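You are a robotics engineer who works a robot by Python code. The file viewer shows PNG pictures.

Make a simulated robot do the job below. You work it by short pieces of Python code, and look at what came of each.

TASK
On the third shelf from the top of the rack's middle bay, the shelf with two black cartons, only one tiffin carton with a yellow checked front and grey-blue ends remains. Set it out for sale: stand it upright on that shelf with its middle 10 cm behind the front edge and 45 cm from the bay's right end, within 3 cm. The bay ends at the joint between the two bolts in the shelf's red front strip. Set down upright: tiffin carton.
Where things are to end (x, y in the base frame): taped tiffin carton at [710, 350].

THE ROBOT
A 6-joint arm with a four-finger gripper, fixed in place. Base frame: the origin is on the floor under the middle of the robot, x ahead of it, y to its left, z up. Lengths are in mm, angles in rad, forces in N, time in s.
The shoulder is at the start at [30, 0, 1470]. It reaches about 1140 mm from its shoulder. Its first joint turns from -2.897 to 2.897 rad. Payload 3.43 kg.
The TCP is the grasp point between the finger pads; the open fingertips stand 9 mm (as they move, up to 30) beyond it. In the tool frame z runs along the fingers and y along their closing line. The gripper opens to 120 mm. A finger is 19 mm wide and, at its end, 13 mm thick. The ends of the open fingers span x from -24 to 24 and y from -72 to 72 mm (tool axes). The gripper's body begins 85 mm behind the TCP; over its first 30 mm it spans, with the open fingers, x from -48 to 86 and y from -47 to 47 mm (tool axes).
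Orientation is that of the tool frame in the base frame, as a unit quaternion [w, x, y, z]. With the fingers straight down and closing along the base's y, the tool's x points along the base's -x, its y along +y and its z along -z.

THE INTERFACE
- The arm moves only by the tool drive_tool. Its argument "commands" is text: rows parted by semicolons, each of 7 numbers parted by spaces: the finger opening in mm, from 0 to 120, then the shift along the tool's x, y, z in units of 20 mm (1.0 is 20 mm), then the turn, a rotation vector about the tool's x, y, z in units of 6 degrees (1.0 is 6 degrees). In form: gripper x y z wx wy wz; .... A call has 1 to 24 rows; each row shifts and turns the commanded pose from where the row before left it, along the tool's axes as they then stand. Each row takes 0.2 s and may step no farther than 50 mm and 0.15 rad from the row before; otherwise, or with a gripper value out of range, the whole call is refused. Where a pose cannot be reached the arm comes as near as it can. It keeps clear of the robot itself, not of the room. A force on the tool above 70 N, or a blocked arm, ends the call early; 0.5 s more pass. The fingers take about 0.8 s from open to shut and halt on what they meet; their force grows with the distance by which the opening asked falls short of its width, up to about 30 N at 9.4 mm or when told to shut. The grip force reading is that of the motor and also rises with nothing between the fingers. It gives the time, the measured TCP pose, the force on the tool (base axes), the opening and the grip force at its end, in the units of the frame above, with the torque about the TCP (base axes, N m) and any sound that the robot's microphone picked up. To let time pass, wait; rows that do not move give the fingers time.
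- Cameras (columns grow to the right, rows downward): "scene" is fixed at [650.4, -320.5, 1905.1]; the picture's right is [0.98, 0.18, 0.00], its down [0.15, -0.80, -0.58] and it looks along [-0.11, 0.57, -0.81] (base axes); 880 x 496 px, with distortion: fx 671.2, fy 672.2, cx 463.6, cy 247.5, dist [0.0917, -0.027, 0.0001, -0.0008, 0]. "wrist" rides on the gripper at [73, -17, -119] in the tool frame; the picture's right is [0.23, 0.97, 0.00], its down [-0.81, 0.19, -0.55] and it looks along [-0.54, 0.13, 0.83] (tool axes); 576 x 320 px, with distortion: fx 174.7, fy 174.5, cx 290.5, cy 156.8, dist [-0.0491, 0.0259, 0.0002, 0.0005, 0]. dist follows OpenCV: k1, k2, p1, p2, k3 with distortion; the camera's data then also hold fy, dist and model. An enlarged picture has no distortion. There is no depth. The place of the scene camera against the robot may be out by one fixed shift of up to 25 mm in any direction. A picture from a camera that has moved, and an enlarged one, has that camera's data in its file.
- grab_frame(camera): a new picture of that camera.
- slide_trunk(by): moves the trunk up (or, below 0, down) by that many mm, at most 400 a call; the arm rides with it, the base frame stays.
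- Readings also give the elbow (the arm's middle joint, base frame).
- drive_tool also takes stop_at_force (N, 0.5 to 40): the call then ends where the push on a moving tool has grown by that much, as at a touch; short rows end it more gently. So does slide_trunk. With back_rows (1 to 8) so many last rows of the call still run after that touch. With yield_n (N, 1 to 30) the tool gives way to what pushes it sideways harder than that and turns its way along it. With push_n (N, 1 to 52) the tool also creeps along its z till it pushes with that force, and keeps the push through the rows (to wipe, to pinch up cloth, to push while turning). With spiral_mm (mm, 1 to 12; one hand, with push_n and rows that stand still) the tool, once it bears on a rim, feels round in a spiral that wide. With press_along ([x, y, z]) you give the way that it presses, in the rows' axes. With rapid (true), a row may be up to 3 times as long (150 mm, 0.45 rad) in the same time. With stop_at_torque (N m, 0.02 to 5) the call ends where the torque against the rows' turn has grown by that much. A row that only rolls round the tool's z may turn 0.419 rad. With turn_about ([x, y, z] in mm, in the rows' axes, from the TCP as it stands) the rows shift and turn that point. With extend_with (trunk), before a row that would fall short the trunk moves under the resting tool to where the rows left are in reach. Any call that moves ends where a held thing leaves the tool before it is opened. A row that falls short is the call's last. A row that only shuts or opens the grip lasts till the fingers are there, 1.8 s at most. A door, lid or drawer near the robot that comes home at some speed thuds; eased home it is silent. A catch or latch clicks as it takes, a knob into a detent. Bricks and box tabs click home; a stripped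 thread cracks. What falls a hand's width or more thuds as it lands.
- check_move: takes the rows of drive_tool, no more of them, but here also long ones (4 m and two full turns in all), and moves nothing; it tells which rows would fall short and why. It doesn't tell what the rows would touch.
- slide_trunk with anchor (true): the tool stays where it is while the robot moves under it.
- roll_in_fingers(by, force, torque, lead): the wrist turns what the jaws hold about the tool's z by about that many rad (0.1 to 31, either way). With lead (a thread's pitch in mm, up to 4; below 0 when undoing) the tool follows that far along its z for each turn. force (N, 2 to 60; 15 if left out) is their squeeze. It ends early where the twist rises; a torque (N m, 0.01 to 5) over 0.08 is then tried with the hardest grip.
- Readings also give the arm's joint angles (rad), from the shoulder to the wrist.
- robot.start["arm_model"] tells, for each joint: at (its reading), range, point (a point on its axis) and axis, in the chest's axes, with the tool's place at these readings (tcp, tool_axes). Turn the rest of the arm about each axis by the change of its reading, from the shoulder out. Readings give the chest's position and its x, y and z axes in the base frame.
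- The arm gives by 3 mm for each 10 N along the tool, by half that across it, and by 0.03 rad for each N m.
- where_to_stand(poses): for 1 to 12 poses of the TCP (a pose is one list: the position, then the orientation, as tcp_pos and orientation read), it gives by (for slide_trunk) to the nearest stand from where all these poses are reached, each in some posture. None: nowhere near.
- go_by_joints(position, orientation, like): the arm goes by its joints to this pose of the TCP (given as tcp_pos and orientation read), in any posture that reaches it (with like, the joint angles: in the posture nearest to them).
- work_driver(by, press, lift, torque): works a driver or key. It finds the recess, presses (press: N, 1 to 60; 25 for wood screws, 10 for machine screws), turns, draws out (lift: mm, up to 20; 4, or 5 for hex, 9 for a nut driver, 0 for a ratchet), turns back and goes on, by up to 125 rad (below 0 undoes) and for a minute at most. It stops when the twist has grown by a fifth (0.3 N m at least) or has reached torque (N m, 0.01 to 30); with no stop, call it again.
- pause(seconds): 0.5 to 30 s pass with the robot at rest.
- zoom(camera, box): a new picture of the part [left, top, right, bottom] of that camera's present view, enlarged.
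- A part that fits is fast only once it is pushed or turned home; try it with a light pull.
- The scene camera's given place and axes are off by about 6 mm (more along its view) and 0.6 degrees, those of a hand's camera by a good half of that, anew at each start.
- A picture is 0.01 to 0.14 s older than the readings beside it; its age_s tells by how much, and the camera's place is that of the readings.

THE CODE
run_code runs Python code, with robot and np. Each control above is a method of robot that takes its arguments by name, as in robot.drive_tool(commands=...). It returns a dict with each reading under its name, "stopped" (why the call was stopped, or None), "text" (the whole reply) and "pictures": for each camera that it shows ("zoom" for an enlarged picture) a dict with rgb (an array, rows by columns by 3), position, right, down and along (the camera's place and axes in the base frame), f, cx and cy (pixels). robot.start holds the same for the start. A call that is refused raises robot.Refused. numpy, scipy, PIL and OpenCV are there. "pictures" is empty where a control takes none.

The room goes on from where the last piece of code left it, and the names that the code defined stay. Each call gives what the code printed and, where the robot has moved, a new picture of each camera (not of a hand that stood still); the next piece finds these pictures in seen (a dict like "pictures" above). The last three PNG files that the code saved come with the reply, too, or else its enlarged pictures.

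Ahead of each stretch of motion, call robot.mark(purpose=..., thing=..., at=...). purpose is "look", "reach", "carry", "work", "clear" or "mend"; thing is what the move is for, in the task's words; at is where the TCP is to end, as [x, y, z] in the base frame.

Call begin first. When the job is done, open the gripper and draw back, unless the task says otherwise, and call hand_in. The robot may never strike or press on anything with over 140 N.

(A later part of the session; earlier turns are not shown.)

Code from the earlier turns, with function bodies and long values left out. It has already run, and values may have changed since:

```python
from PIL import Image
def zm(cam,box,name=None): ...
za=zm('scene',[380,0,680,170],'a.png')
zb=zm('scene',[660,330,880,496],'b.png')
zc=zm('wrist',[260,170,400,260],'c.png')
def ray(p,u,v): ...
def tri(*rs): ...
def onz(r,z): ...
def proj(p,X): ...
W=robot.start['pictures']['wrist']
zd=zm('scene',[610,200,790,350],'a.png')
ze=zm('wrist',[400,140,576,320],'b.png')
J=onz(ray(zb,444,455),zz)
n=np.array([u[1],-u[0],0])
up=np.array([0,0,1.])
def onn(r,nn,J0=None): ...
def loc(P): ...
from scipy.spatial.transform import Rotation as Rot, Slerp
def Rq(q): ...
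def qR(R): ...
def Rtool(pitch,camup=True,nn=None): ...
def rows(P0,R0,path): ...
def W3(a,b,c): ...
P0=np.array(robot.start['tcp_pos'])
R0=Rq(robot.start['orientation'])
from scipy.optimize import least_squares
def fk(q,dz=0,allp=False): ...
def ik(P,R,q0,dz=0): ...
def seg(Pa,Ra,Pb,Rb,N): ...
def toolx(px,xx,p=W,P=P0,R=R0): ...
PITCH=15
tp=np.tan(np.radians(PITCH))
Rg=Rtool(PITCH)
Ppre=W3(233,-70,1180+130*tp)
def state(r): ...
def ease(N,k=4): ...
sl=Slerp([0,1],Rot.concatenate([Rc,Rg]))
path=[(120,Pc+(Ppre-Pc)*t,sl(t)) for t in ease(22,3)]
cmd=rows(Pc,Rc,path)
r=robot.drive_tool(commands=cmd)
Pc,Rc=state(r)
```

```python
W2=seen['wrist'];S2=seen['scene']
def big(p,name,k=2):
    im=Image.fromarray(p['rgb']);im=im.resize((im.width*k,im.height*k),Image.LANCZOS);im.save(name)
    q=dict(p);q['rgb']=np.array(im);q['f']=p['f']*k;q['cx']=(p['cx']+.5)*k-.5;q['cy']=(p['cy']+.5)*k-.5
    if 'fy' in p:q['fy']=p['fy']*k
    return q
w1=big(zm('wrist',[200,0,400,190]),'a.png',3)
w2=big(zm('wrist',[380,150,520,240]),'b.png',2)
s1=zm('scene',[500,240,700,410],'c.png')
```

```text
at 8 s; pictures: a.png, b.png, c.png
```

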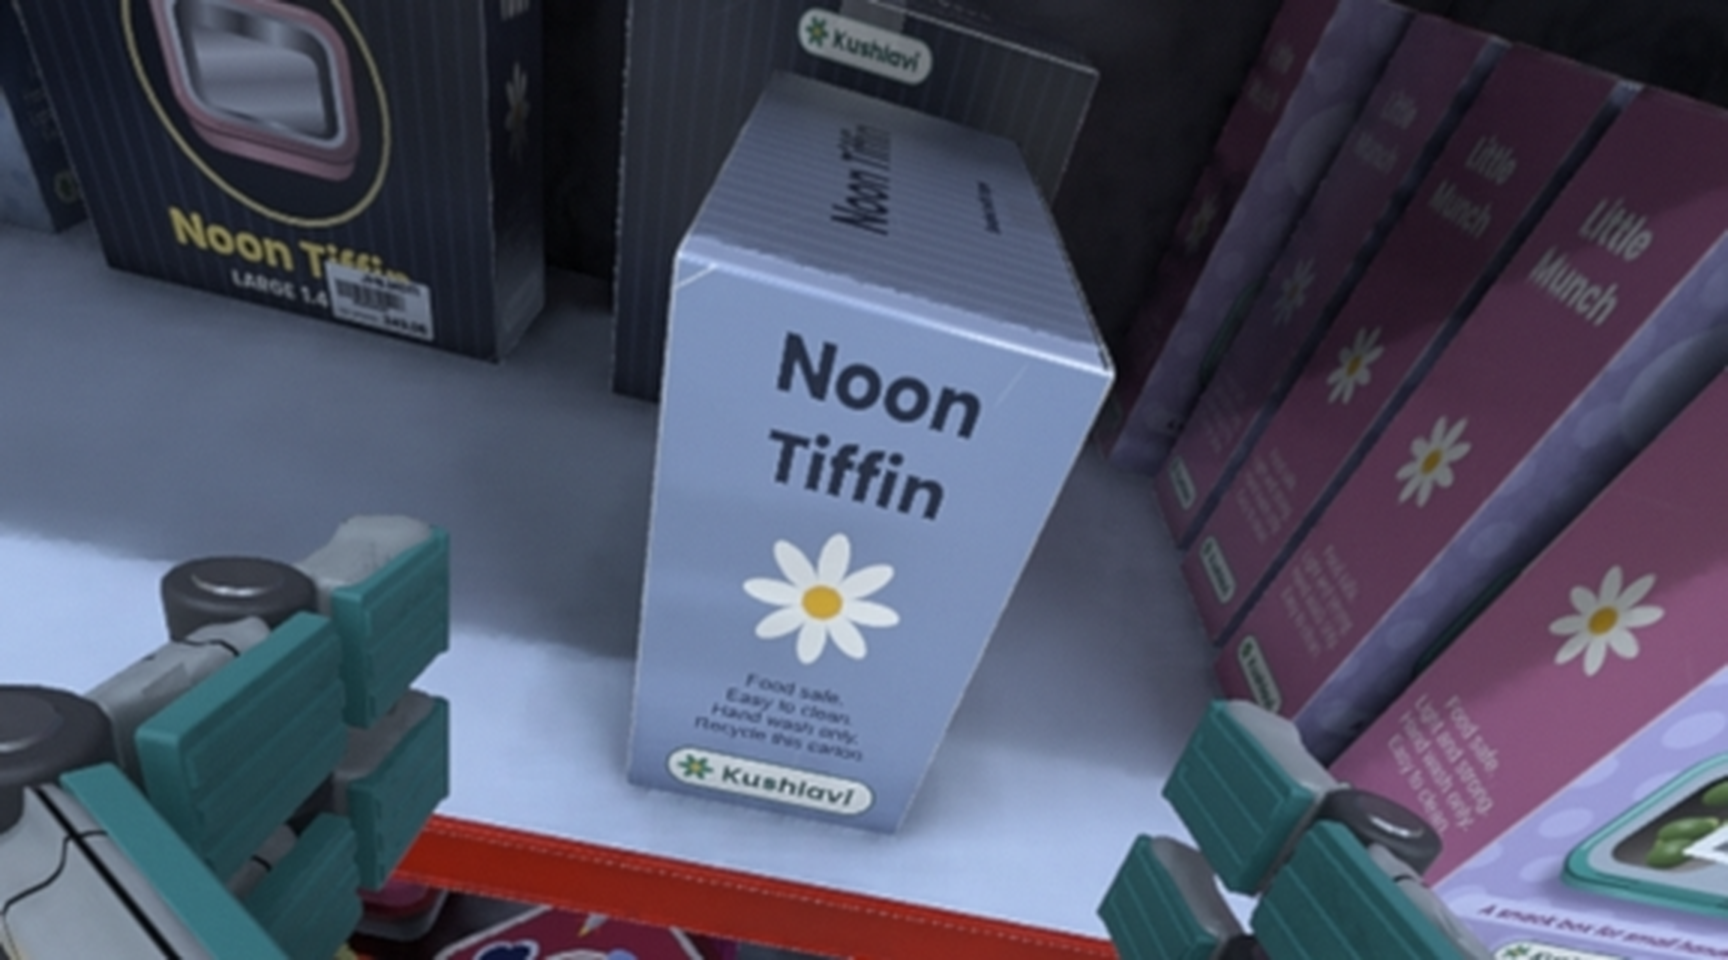

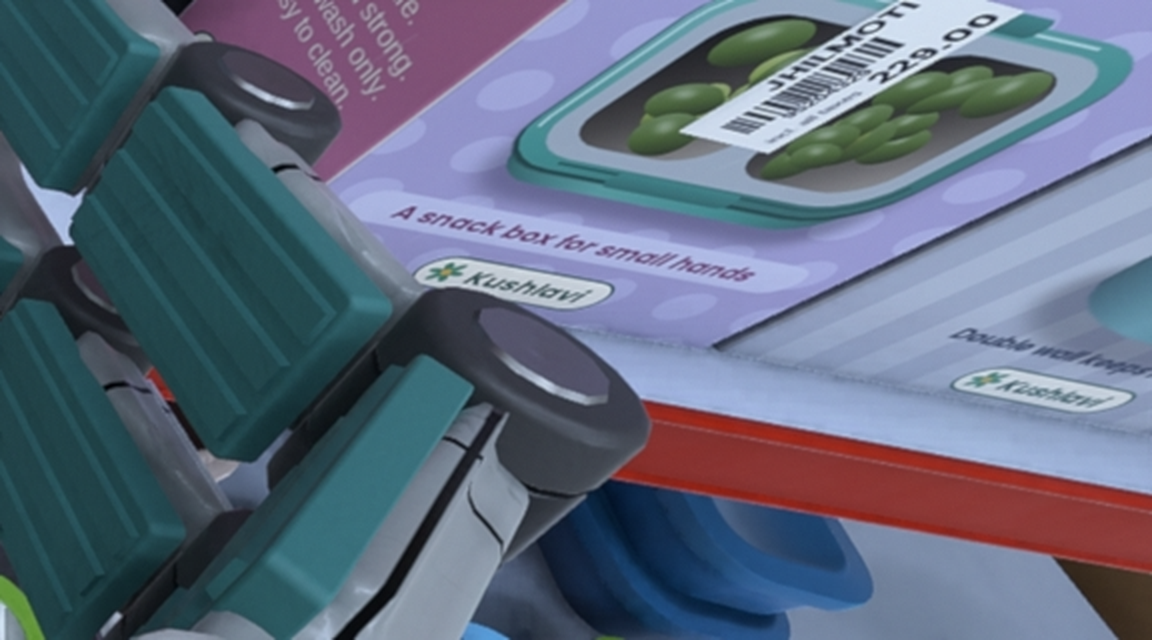

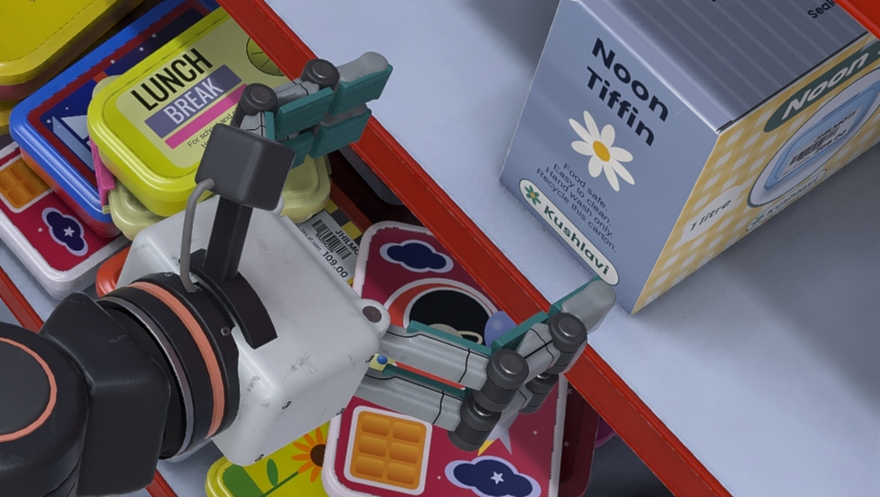

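```python
def adj(p,dt,dr,local=False):
    q=dict(p);M=np.stack([p['right'],p['down'],p['along']],1)
    M2=M@Rot.from_rotvec(dr).as_matrix()
    q['right'],q['down'],q['along']=M2.T
    q['position']=p['position']+(M@dt if local else dt)
    return q
W3x=big(W,'t.png',3)
import os;os.remove('t.png')
Pp,Rp=Pc.copy(),Rc
def unpack(x):
    return dict(st=x[0:3],sr=x[3:6],wt=x[6:9],wr=x[9:12],c=x[12:15],yaw=x[15],w=x[16],l=x[17],h=x[18],j3=x[19:22],j2=x[22:25],j1=x[25:28],J=x[28:30],ry=x[30],bolt=x[31:34],mini=x[34:36],fl=x[36:39])
def resid(x,verbose=False):
    v=unpack(x);R=[]
    sc=lambda p:adj(p,v['st'],v['sr']);wr=lambda p:adj(p,v['wt'],v['wr'],True)
    def add(nm,p,X,px,s):
        e=(proj(p,X)[0]-px);R.extend(e/s)
        if verbose:print(nm,e.round(1))
    nn=np.array([np.cos(v['yaw']),np.sin(v['yaw']),0]);uu=np.array([-nn[1],nn[0],0])
    C=lambda a,b,c:v['c']+a*v['w']/2*uu+b*v['l']*nn+c*v['h']*up
    for k,px in {(-1,0,0):(331,490),(1,0,0):(181,335),(-1,1,0):(655,262),(-1,0,1):(430,283),(1,0,1):(253,121)}.items(): add(k,sc(zd),C(*k),px,2)
    for k,px in {(-1,0,0):(897,833),(1,0,0):(628,782),(-1,0,1):(1115,368),(1,0,1):(679,245),(1,1,1):(778,70),(-1,1,1):(1015,142)}.items(): add(k,wr(w1),C(*k),px,4)
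    add('c0',wr(zc),C(-1,0,0),(330,148),2)
    add('fl',sc(zd),v['fl'],(297,304),1.5);add('fl',wr(w1),v['fl'],(821,602),2);add('fl',wr(zc),v['fl'],(399,210),1.5)
    R.append((v['fl']-v['c'])@nn/0.5)
    T=lambda t,s=1:Pp+Rp.apply(np.array(t)*[1,s,1]);T0=lambda t,s=1:P0+R0.apply(np.array(t)*[1,s,1])
    for t,s,a,b in [((24,60.5,9),-1,(391,66),(650,314)),((24,60.5,9),1,(596,279),(1116,417)),(v['j3'],-1,(320,68),(525,342)),(v['j3'],1,(568,326),(1215,483)),(v['j2'],-1,(259,94),(375,430)),(v['j2'],1,(508,365),(1325,600)),(v['j1'],1,(372,313),(1218,775)),(v['j1'],-1,None,(600,703))]:
        if a:add('gs',sc(s1),T(t,s),a,3)
        add('gw',wr(W3x),T0(t,s),b,6)
    J3=np.r_[v['J'],v['c'][2]];rn=np.array([np.cos(v['ry']),np.sin(v['ry']),0])
    add('J',sc(zb),J3,(444,455),2);add('J',wr(zc),J3,(149,198),2)
    add('bolt',sc(zb),v['bolt'],(367,420),2);add('bolt',wr(zc),v['bolt'],(170,172),2)
    M=np.r_[v['mini'],v['c'][2]]
    add('mini',sc(za),M,(298,426),2);add('mini',wr(ze),M,(307,35),2)
    for p,px,s in [(sc(za),(9,213),1.5),(sc(zb),(22,0),1),(wr(w1),(440,816),1),(wr(w1),(1105,941),1),(wr(w2),(1150,493),2),(wr(ze),(345,1),3)]:
        o,d=ray(p,*px);X=o+d*(J3[2]-o[2])/d[2];R.append((X-J3)@rn/s)
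        if verbose:print('edge',R[-1]*s)
    R.extend(v['st']/15);R.extend(v['sr']/0.008);R.extend(v['wt']/3);R.extend(v['wr']/0.005)
    return np.array(R)
x0=np.r_[np.zeros(12),W3(235,26,1100),np.arctan2(n[1],n[0]),88,191,149,26,75,-22,26,75,-58,26,32,-92,J[:2],np.arctan2(n[1],n[0]),930,-11,1080,533,450,W3(235,26,1170)]
s=least_squares(resid,x0,x_scale='jac');v=unpack(s.x);resid(s.x,True)
print(s.cost)
for k in v:print(k,v[k])
print('sd',np.sqrt(np.diag(np.linalg.inv(s.jac.T@s.jac)))[12:19])
print(loc(v['c']),np.degrees(v['yaw']),np.degrees(v['ry']))
rn=np.array([np.cos(v['ry']),np.sin(v['ry']),0]);ru=np.array([-rn[1],rn[0],0]);J3=np.r_[v['J'],v['c'][2]]
print('target',J3+450*ru+100*rn)
wr=lambda p:adj(p,v['wt'],v['wr'],True);sc=lambda p:adj(p,v['st'],v['sr'])
def loc2(P): return np.array([(P-J3)@ru,(P-J3)@rn,P[2]-J3[2]]).round(1)
print('given',loc2(np.array([710,350,J3[2]])),'carton',loc2(v['c']))
for px in [(498,362),(108,265),(613,393)]: print('black',loc2(onz(ray(wr(w1),*px),J3[2])))
```

```text
(-1, 0, 0) [-1.2 -0.9]
(1, 0, 0) [1.1 1.2]
(-1, 1, 0) [-0.9 -1.7]
(-1, 0, 1) [0.1 1.7]
(1, 0, 1) [ 1.7 -1.8]
(-1, 0, 0) [-3.7  2.8]
(1, 0, 0) [-0.9  1.5]
(-1, 0, 1) [-0.3  0.6]
(1, 0, 1) [-1.3  2.7]
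(1, 1, 1) [-2.7 -3.1]
(-1, 1, 1) [6.9 0.8]
c0 [-2.1  0.8]
fl [ 0.5 -0.3]
fl [0.  0.5]
fl [ 0.5 -0.1]
gs [1.3 0.6]
gw [-0.7 -1.1]
gs [ 0.8 -4.1]
gw [-6.  -2.7]
gs [1.1 0.3]
gw [-0.3 -1.2]
gs [-0.2  0.6]
gw [0.5 1.1]
gs [-0.2  0.2]
gw [2.3 0.3]
gs [ 0.8 -0.1]
gw [2.5 1.5]
gs [-1.9  0.9]
gw [-0.1  1.1]
gw [-0.1 -2.8]
J [ 0.6 -0.1]
J [1.5 0.8]
bolt [ 0.  -0.1]
bolt [-0.2 -0.1]
mini [-0.1 -0.2]
mini [-0.5 -0.1]
edge -0.6625493728041986
edge 2.7408900751660563
edge -0.43454742618402553
edge -1.0305090289816081
edge -0.5813591234233036
edge -2.2984847013918714
18.89170908669754
st [  9.364 -18.972  17.756]
sr [ 0.004 -0.012  0.008]
wt [-0.499 -0.978  4.217]
wr [-0.001  0.002  0.005]
c [ 805.581  154.906 1100.598]
yaw 0.7874858999565267
w 88.39961492865281
l 193.1903029423501
h 154.53741025762127
j3 [ 25.584  72.709 -22.146]
j2 [ 25.082  73.702 -55.958]
j1 [ 25.707  31.085 -89.096]
J [957.528 -32.156]
ry 0.7885937291999137
bolt [ 934.846  -15.596 1080.085]
mini [529.276 450.176]
fl [ 805.459  154.886 1184.644]
sd [1.133 1.155 1.951 0.004 0.835 2.049 1.456]
[ 228.8   19.3 1100.6] 45.11961849357036 45.183092433637604
target [ 708.799  355.96  1100.598]
given [444.9  96.6   0. ] carton [239.6  25.6   0. ]
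black [402.1 282.5   0. ]
black [583. 281.   0.]
black [344.2 280.5   0. ]
at 8 s; pictures: none, as the robot has not moved
```

```python
def W4(a,b,c): return J3+a*ru+b*rn+c*up
Rg=Rtool(PITCH,True,rn)
Pg=W4(239.6,25.6+36,81)
robot.mark(purpose='reach',thing='tiffin carton',at=[float(a) for a in Pg])
l0=loc2(Pc);l1=loc2(Pg)
path=[]
for t in ease(8,3):
    l=l0+(l1-l0)*t;l[0]=l0[0]+(l1[0]-l0[0])*min(1,t*2)
    path.append((120,W4(*l),Rg))
r=robot.drive_tool(commands=rows(Pc,Rc,path));print(r['text'])
Pc,Rc=state(r);print(loc2(Pc),Pc-Pg,(Rc*Rg.inv()).as_rotvec())
```

```text
time: 10.7
tcp_pos: [830.6, 179.0, 1183.7]
orientation: [-0.234, 0.732, 0.304, 0.563]
ft_force: [-0.2, 0.0, -0.1]
wrist_torque: [0.02, 0.01, 0.04]
width: 120.0
grasp_force: 0.2
joint angles: [-0.019, 0.81, 0.0, 2.505, 1.208, 0.799, 1.827]
elbow: [328.9, 4.3, 1558.4]
joints allow a turn about the tool's z of: [1.047, -4.712]
trunk travel left (down, up): [-257.0, 283.0]
chest position: [3.8, 1.1, 1270.7]
chest axes: [[1.0, 0.0, -0.0036], [0.0, 1.0, -0.0008], [0.0036, 0.0008, 1.0]]
[238.9  60.3  83.1] [-0.383 -1.422  2.102] [ 0.002 -0.001 -0.001]
at 11 s; pictures: scene, wrist
```

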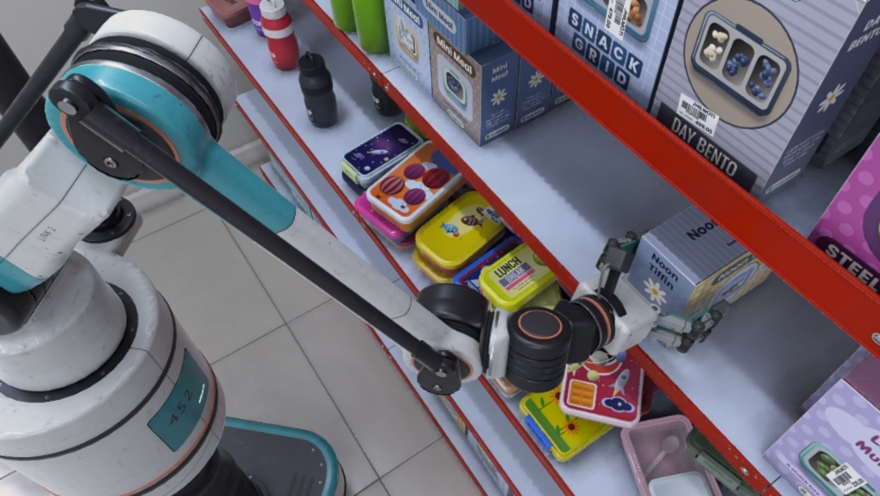

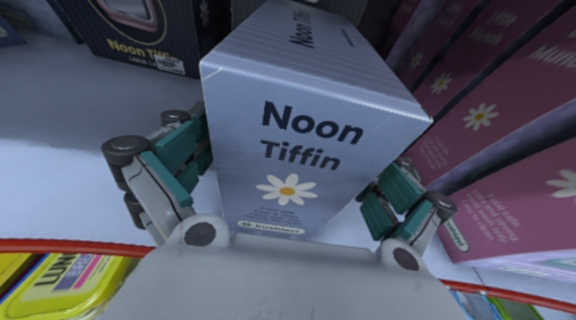

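```python
Wg0=seen['wrist']
robot.mark(purpose='reach',thing='tiffin carton',at=[float(a) for a in Pg])
r=robot.drive_tool(commands='76 0 0 0 0 0 0');print(r['text'])
Pc,Rc=state(r);print(loc2(Pc))
```

```text
time: 11.4
tcp_pos: [831.0, 178.9, 1183.3]
orientation: [-0.233, 0.733, 0.304, 0.562]
ft_force: [-1.1, 0.1, 1.5]
mean force: [0.06, 0.05, 0.5]
wrist_torque: [0.03, 0.09, -0.12]
width: 85.8
grasp_force: 29.1
joint angles: [-0.019, 0.81, 0.0, 2.499, 1.206, 0.801, 1.829]
elbow: [328.9, 4.3, 1558.4]
joints allow a turn about the tool's z of: [1.047, -4.712]
trunk travel left (down, up): [-257.0, 283.0]
chest position: [3.5, 1.0, 1270.8]
chest axes: [[1.0, 0.0, -0.0034], [0.0, 1.0, -0.0007], [0.0034, 0.0007, 1.0]]
[238.5  60.5  82.7]
at 11 s; pictures: scene, wrist
```

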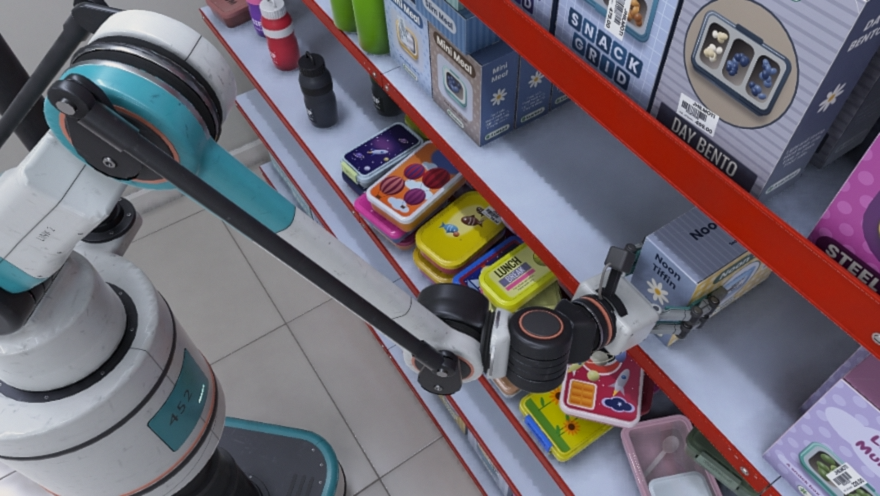

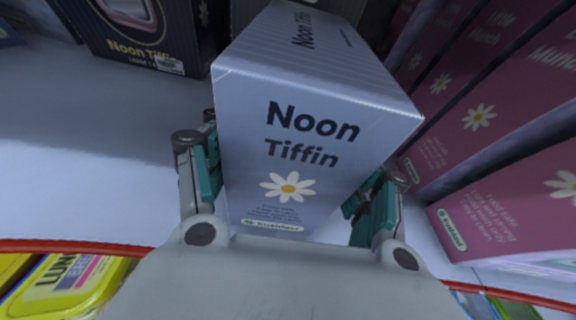

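```python
Wg1=seen['wrist']
def fitbox(obs,x0=None,full=False):
    def pts_(x,k):
        Rb=Rot.from_euler('ZYX',[x[3],x[4] if full else 0,x[5] if full else 0])
        return x[:3]+Rb.apply([(k[1]-.5)*v['l'],k[0]*v['w']/2,k[2]*v['h']])
    f=lambda x:np.concatenate([proj(p,pts_(x,k))[0]-px for p,k,px in obs])
    x0=np.r_[W4(240,122,0),v['yaw']] if x0 is None else x0
    if full:x0=np.r_[x0[:4],0,0]
    s=least_squares(f,x0,x_scale='jac');return s.x,s.fun.round(1)
fk_=(0,0,84/154.5)
for p,o in [(Wg0,{(1,0,1):(200,63),(-1,0,1):(432,121),(1,1,1):(269,-1),fk_:(287,190.5)}),(Wg1,{(1,0,1):(211,66),(-1,0,1):(424,119),fk_:(287.5,187.5)})]:
    x,e=fitbox([(wr(p),k,px) for k,px in o.items()]);print(loc2(x[:3]),np.degrees(x[3]),e)
zd2=zm('scene',[610,200,790,350],'a.png')
```

```text
[240.2 122.8  -0.8] 45.63099130890701 [ 0.   1.3 -0.6 -0.9  1.8 -3.2 -0.   0.9]
[236.8 129.1  -1.2] 44.62206887951872 [-0.4  0.  -0.1  0.3  0.8 -0.6]
at 11 s; pictures: a.png
```

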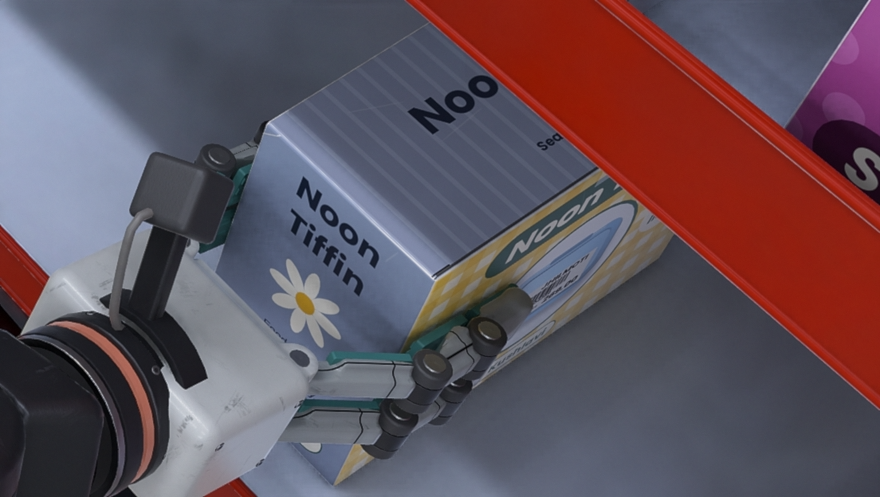

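```python
l0=loc2(Pc);l1=np.array([449,36,82.7])
robot.mark(purpose='carry',thing='tiffin carton',at=[float(a) for a in W4(*l1)])
ts=np.r_[0,0,ease(12,4)]
hs=[6,15,23,28,30,30,30,30,29,27,24,20,16,13]
path=[(76,W4(*(l0+(l1-l0)*t+[0,0,h])),Rc) for t,h in zip(ts,hs)]
cmd=rows(Pc,Rc,path)
c=robot.check_move(commands=cmd)['text'];print(c)
if 'every row' in c:
    r=robot.drive_tool(commands=cmd);print(r['text'])
    Pc,Rc=state(r);print(loc2(Pc),(Rc*Rg.inv()).as_rotvec())
```

```text
every row is in reach
time: 14.6
tcp_pos: [664.0, 310.3, 1193.6]
orientation: [-0.234, 0.733, 0.305, 0.561]
ft_force: [-0.7, -0.4, -4.0]
wrist_torque: [-0.19, 0.21, 0.04]
width: 85.8
grasp_force: 27.0
joint angles: [-0.295, 0.604, 0.0, 2.74, 1.059, 0.555, 2.016]
elbow: [256.5, 68.9, 1612.6]
joints allow a turn about the tool's z of: [0.873, -5.061]
trunk travel left (down, up): [-257.0, 283.0]
chest position: [4.5, 1.6, 1270.3]
chest axes: [[1.0, 0.0, -0.0032], [0.0, 1.0, -0.0017], [0.0032, 0.0017, 1.0]]
[449.6  36.   93. ] [-0.001  0.002  0.001]
at 15 s; pictures: scene, wrist
```

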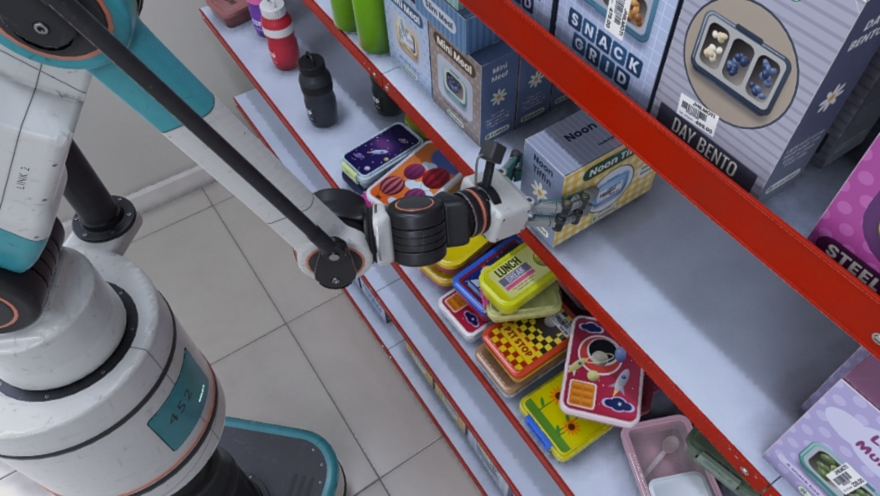

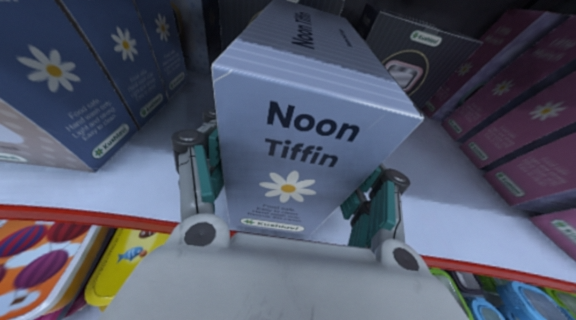

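```python
robot.mark(purpose='carry',thing='tiffin carton',at=[float(a) for a in W4(*l1)])
path=[(76,Pc-up*d,Rc) for d in (4,7,9,11,12.5,14)]
r=robot.drive_tool(commands=rows(Pc,Rc,path),stop_at_force=4);print(r['text'])
Pc,Rc=state(r);print(loc2(Pc),(Rc*Rg.inv()).as_rotvec())
s3=zm('scene',[490,110,690,270],'a.png')
```

```text
time: 16.2
tcp_pos: [665.0, 309.5, 1184.7]
orientation: [-0.236, 0.731, 0.306, 0.562]
ft_force: [-0.5, 0.4, 1.5]
wrist_torque: [0.19, -0.32, 0.26]
width: 85.8
grasp_force: 27.3
joint angles: [-0.293, 0.632, 0.0, 2.763, 1.068, 0.557, 2.007]
elbow: [264.4, 70.4, 1605.5]
joints allow a turn about the tool's z of: [0.873, -5.061]
trunk travel left (down, up): [-257.0, 283.0]
chest position: [4.3, 1.4, 1270.3]
chest axes: [[1.0, 0.0, -0.003], [0.0, 1.0, -0.0016], [0.003, 0.0016, 1.0]]
stopped in row 6: the force on the tool changed by as much as was asked; the commanded pose now lies on the row's line, as far along as the tool got
[448.3  36.2  84.1] [ 0.002 -0.001  0.005]
at 16 s; pictures: scene, wrist, a.png
```

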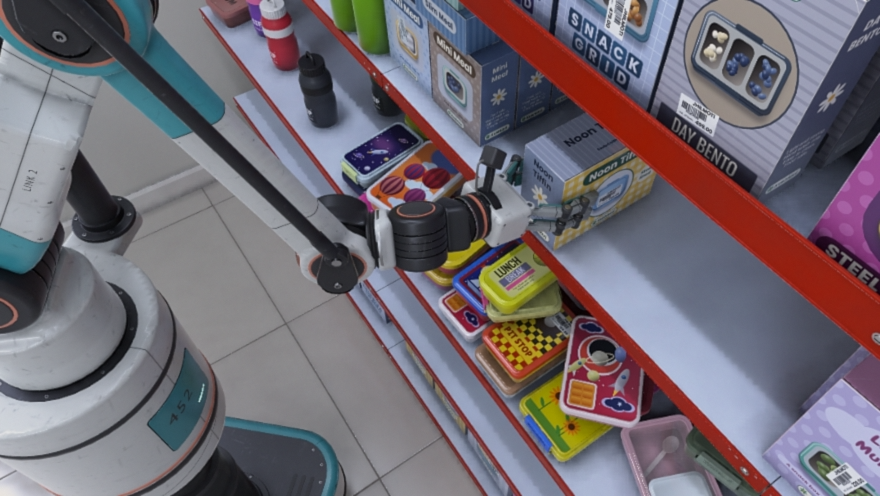

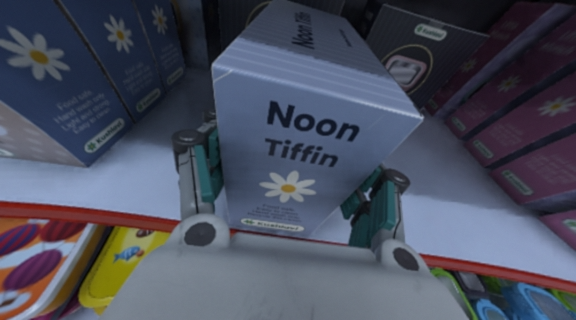

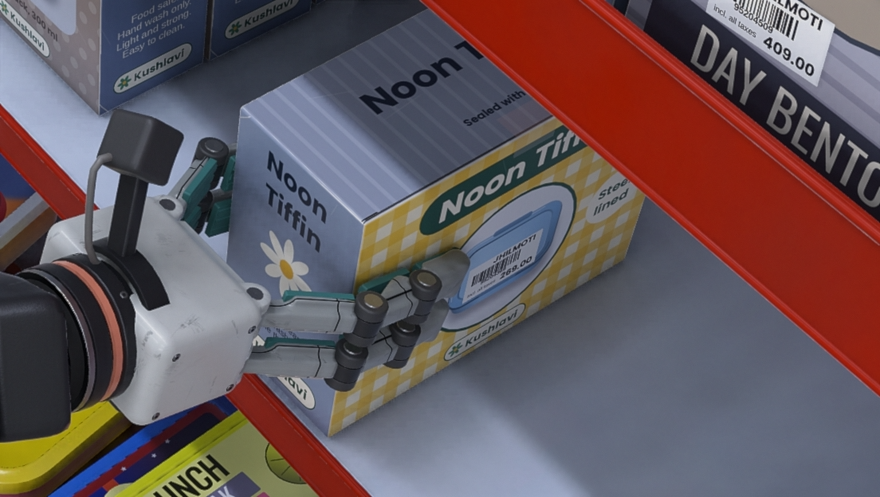

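```python
x,e=fitbox([(sc(s3),k,px) for k,px in {(-1,0,0):(329,437),(-1,1,0):(626,259),(-1,0,1):(362,223),(1,0,1):(240,107)}.items()],np.r_[W4(450,100,0),v['yaw']])
print(x[:3],loc2(x[:3]),np.degrees(x[3]),e)
print([loc2(onz(ray(sc(s3),*px),J3[2])) for px in [(329,437),(626,259)]])
Pb=Pc-140*Rc.apply([0,0,1])
path=[(120,Pc,Rc)]+[(120,Pc+(Pb-Pc)*t,Rc) for t in ease(7,3)]
cmd=rows(Pc,Rc,path)
c=robot.check_move(commands=cmd)['text'];print(c)
if 'every row' in c and np.linalg.norm(x[:2]-[710,350])<18:
    robot.mark(purpose='clear',thing='tiffin carton',at=[float(a) for a in Pb])
    r=robot.drive_tool(commands=cmd);print(r['text'])
    Pc,Rc=state(r)
    s4=zm('scene',[490,110,690,270],'a.png')
```

```text
[ 710.405  364.169 1091.338] [454.6 107.   -9.3] 44.9439276251369 [ 1.2 -1.  -2.3  2.4  2.4  2.6 -1.6 -3.9]
[array([406.1,   4.5,   0. ]), array([405.9, 198.5,   0. ])]
every row is in reach
time: 19.6
tcp_pos: [568.4, 213.6, 1222.6]
orientation: [-0.232, 0.734, 0.303, 0.562]
ft_force: [0.4, 1.1, 0.3]
wrist_torque: [0.0, -0.04, -0.02]
width: 120.1
grasp_force: 0.1
joint angles: [-0.127, 0.396, 0.0, 2.847, 1.157, 0.7, 1.894]
elbow: [187.4, 20.9, 1653.8]
joints allow a turn about the tool's z of: [1.047, -4.887]
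trunk travel left (down, up): [-257.0, 283.0]
chest position: [3.6, 1.1, 1270.1]
chest axes: [[1.0, 0.0, -0.0023], [0.0, 1.0, -0.001], [0.0023, 0.001, 1.0]]
at 20 s; pictures: scene, wrist, a.png
```

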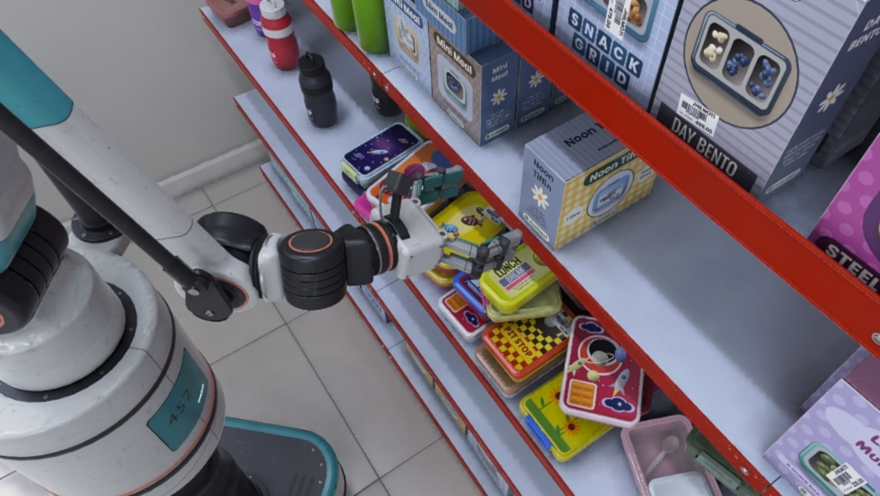

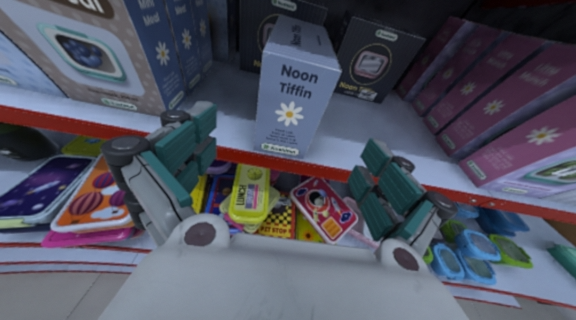

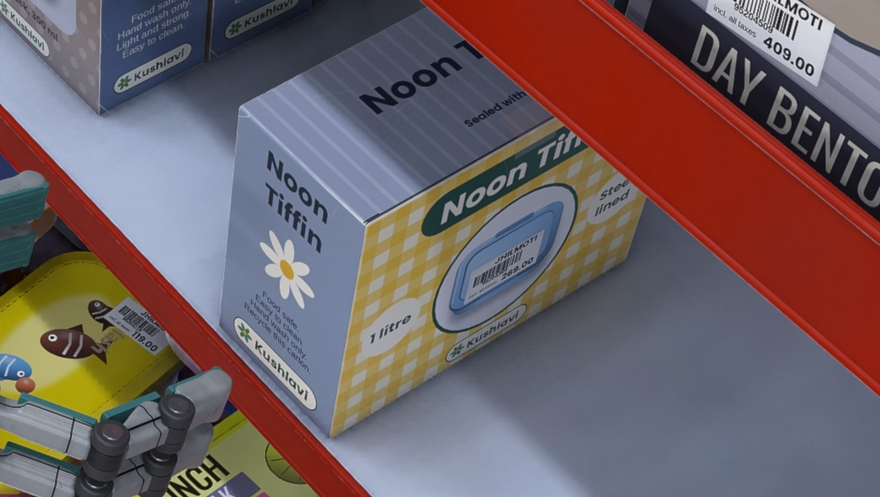

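```python
A,B,C=[onz(ray(sc(s4),*px),J3[2]) for px in [(330,438),(219,330),(628,259)]]
M=(B+C)/2;print('scene',M,loc2(M),loc2(A),loc2(B),loc2(C))
Wf=wr(seen['wrist'])
a,b=[onz(ray(Wf,*px),J3[2]) for px in [(304,159),(254,150)]]
M2=(a+b)/2+rn*v['l']/2;print('wrist',M2,loc2(M2))
```

```text
scene [ 711.05  354.   1100.6 ] [447.  100.2   0. ] [405.4   4.6   0. ] [488.7   1.1   0. ] [405.3 199.3   0. ]
wrist [ 712.084  355.921 1100.6  ] [447.6 102.3   0. ]
at 20 s; pictures: none, as the robot has not moved
```

Request:
hand_in()

```text
Handed in.
```

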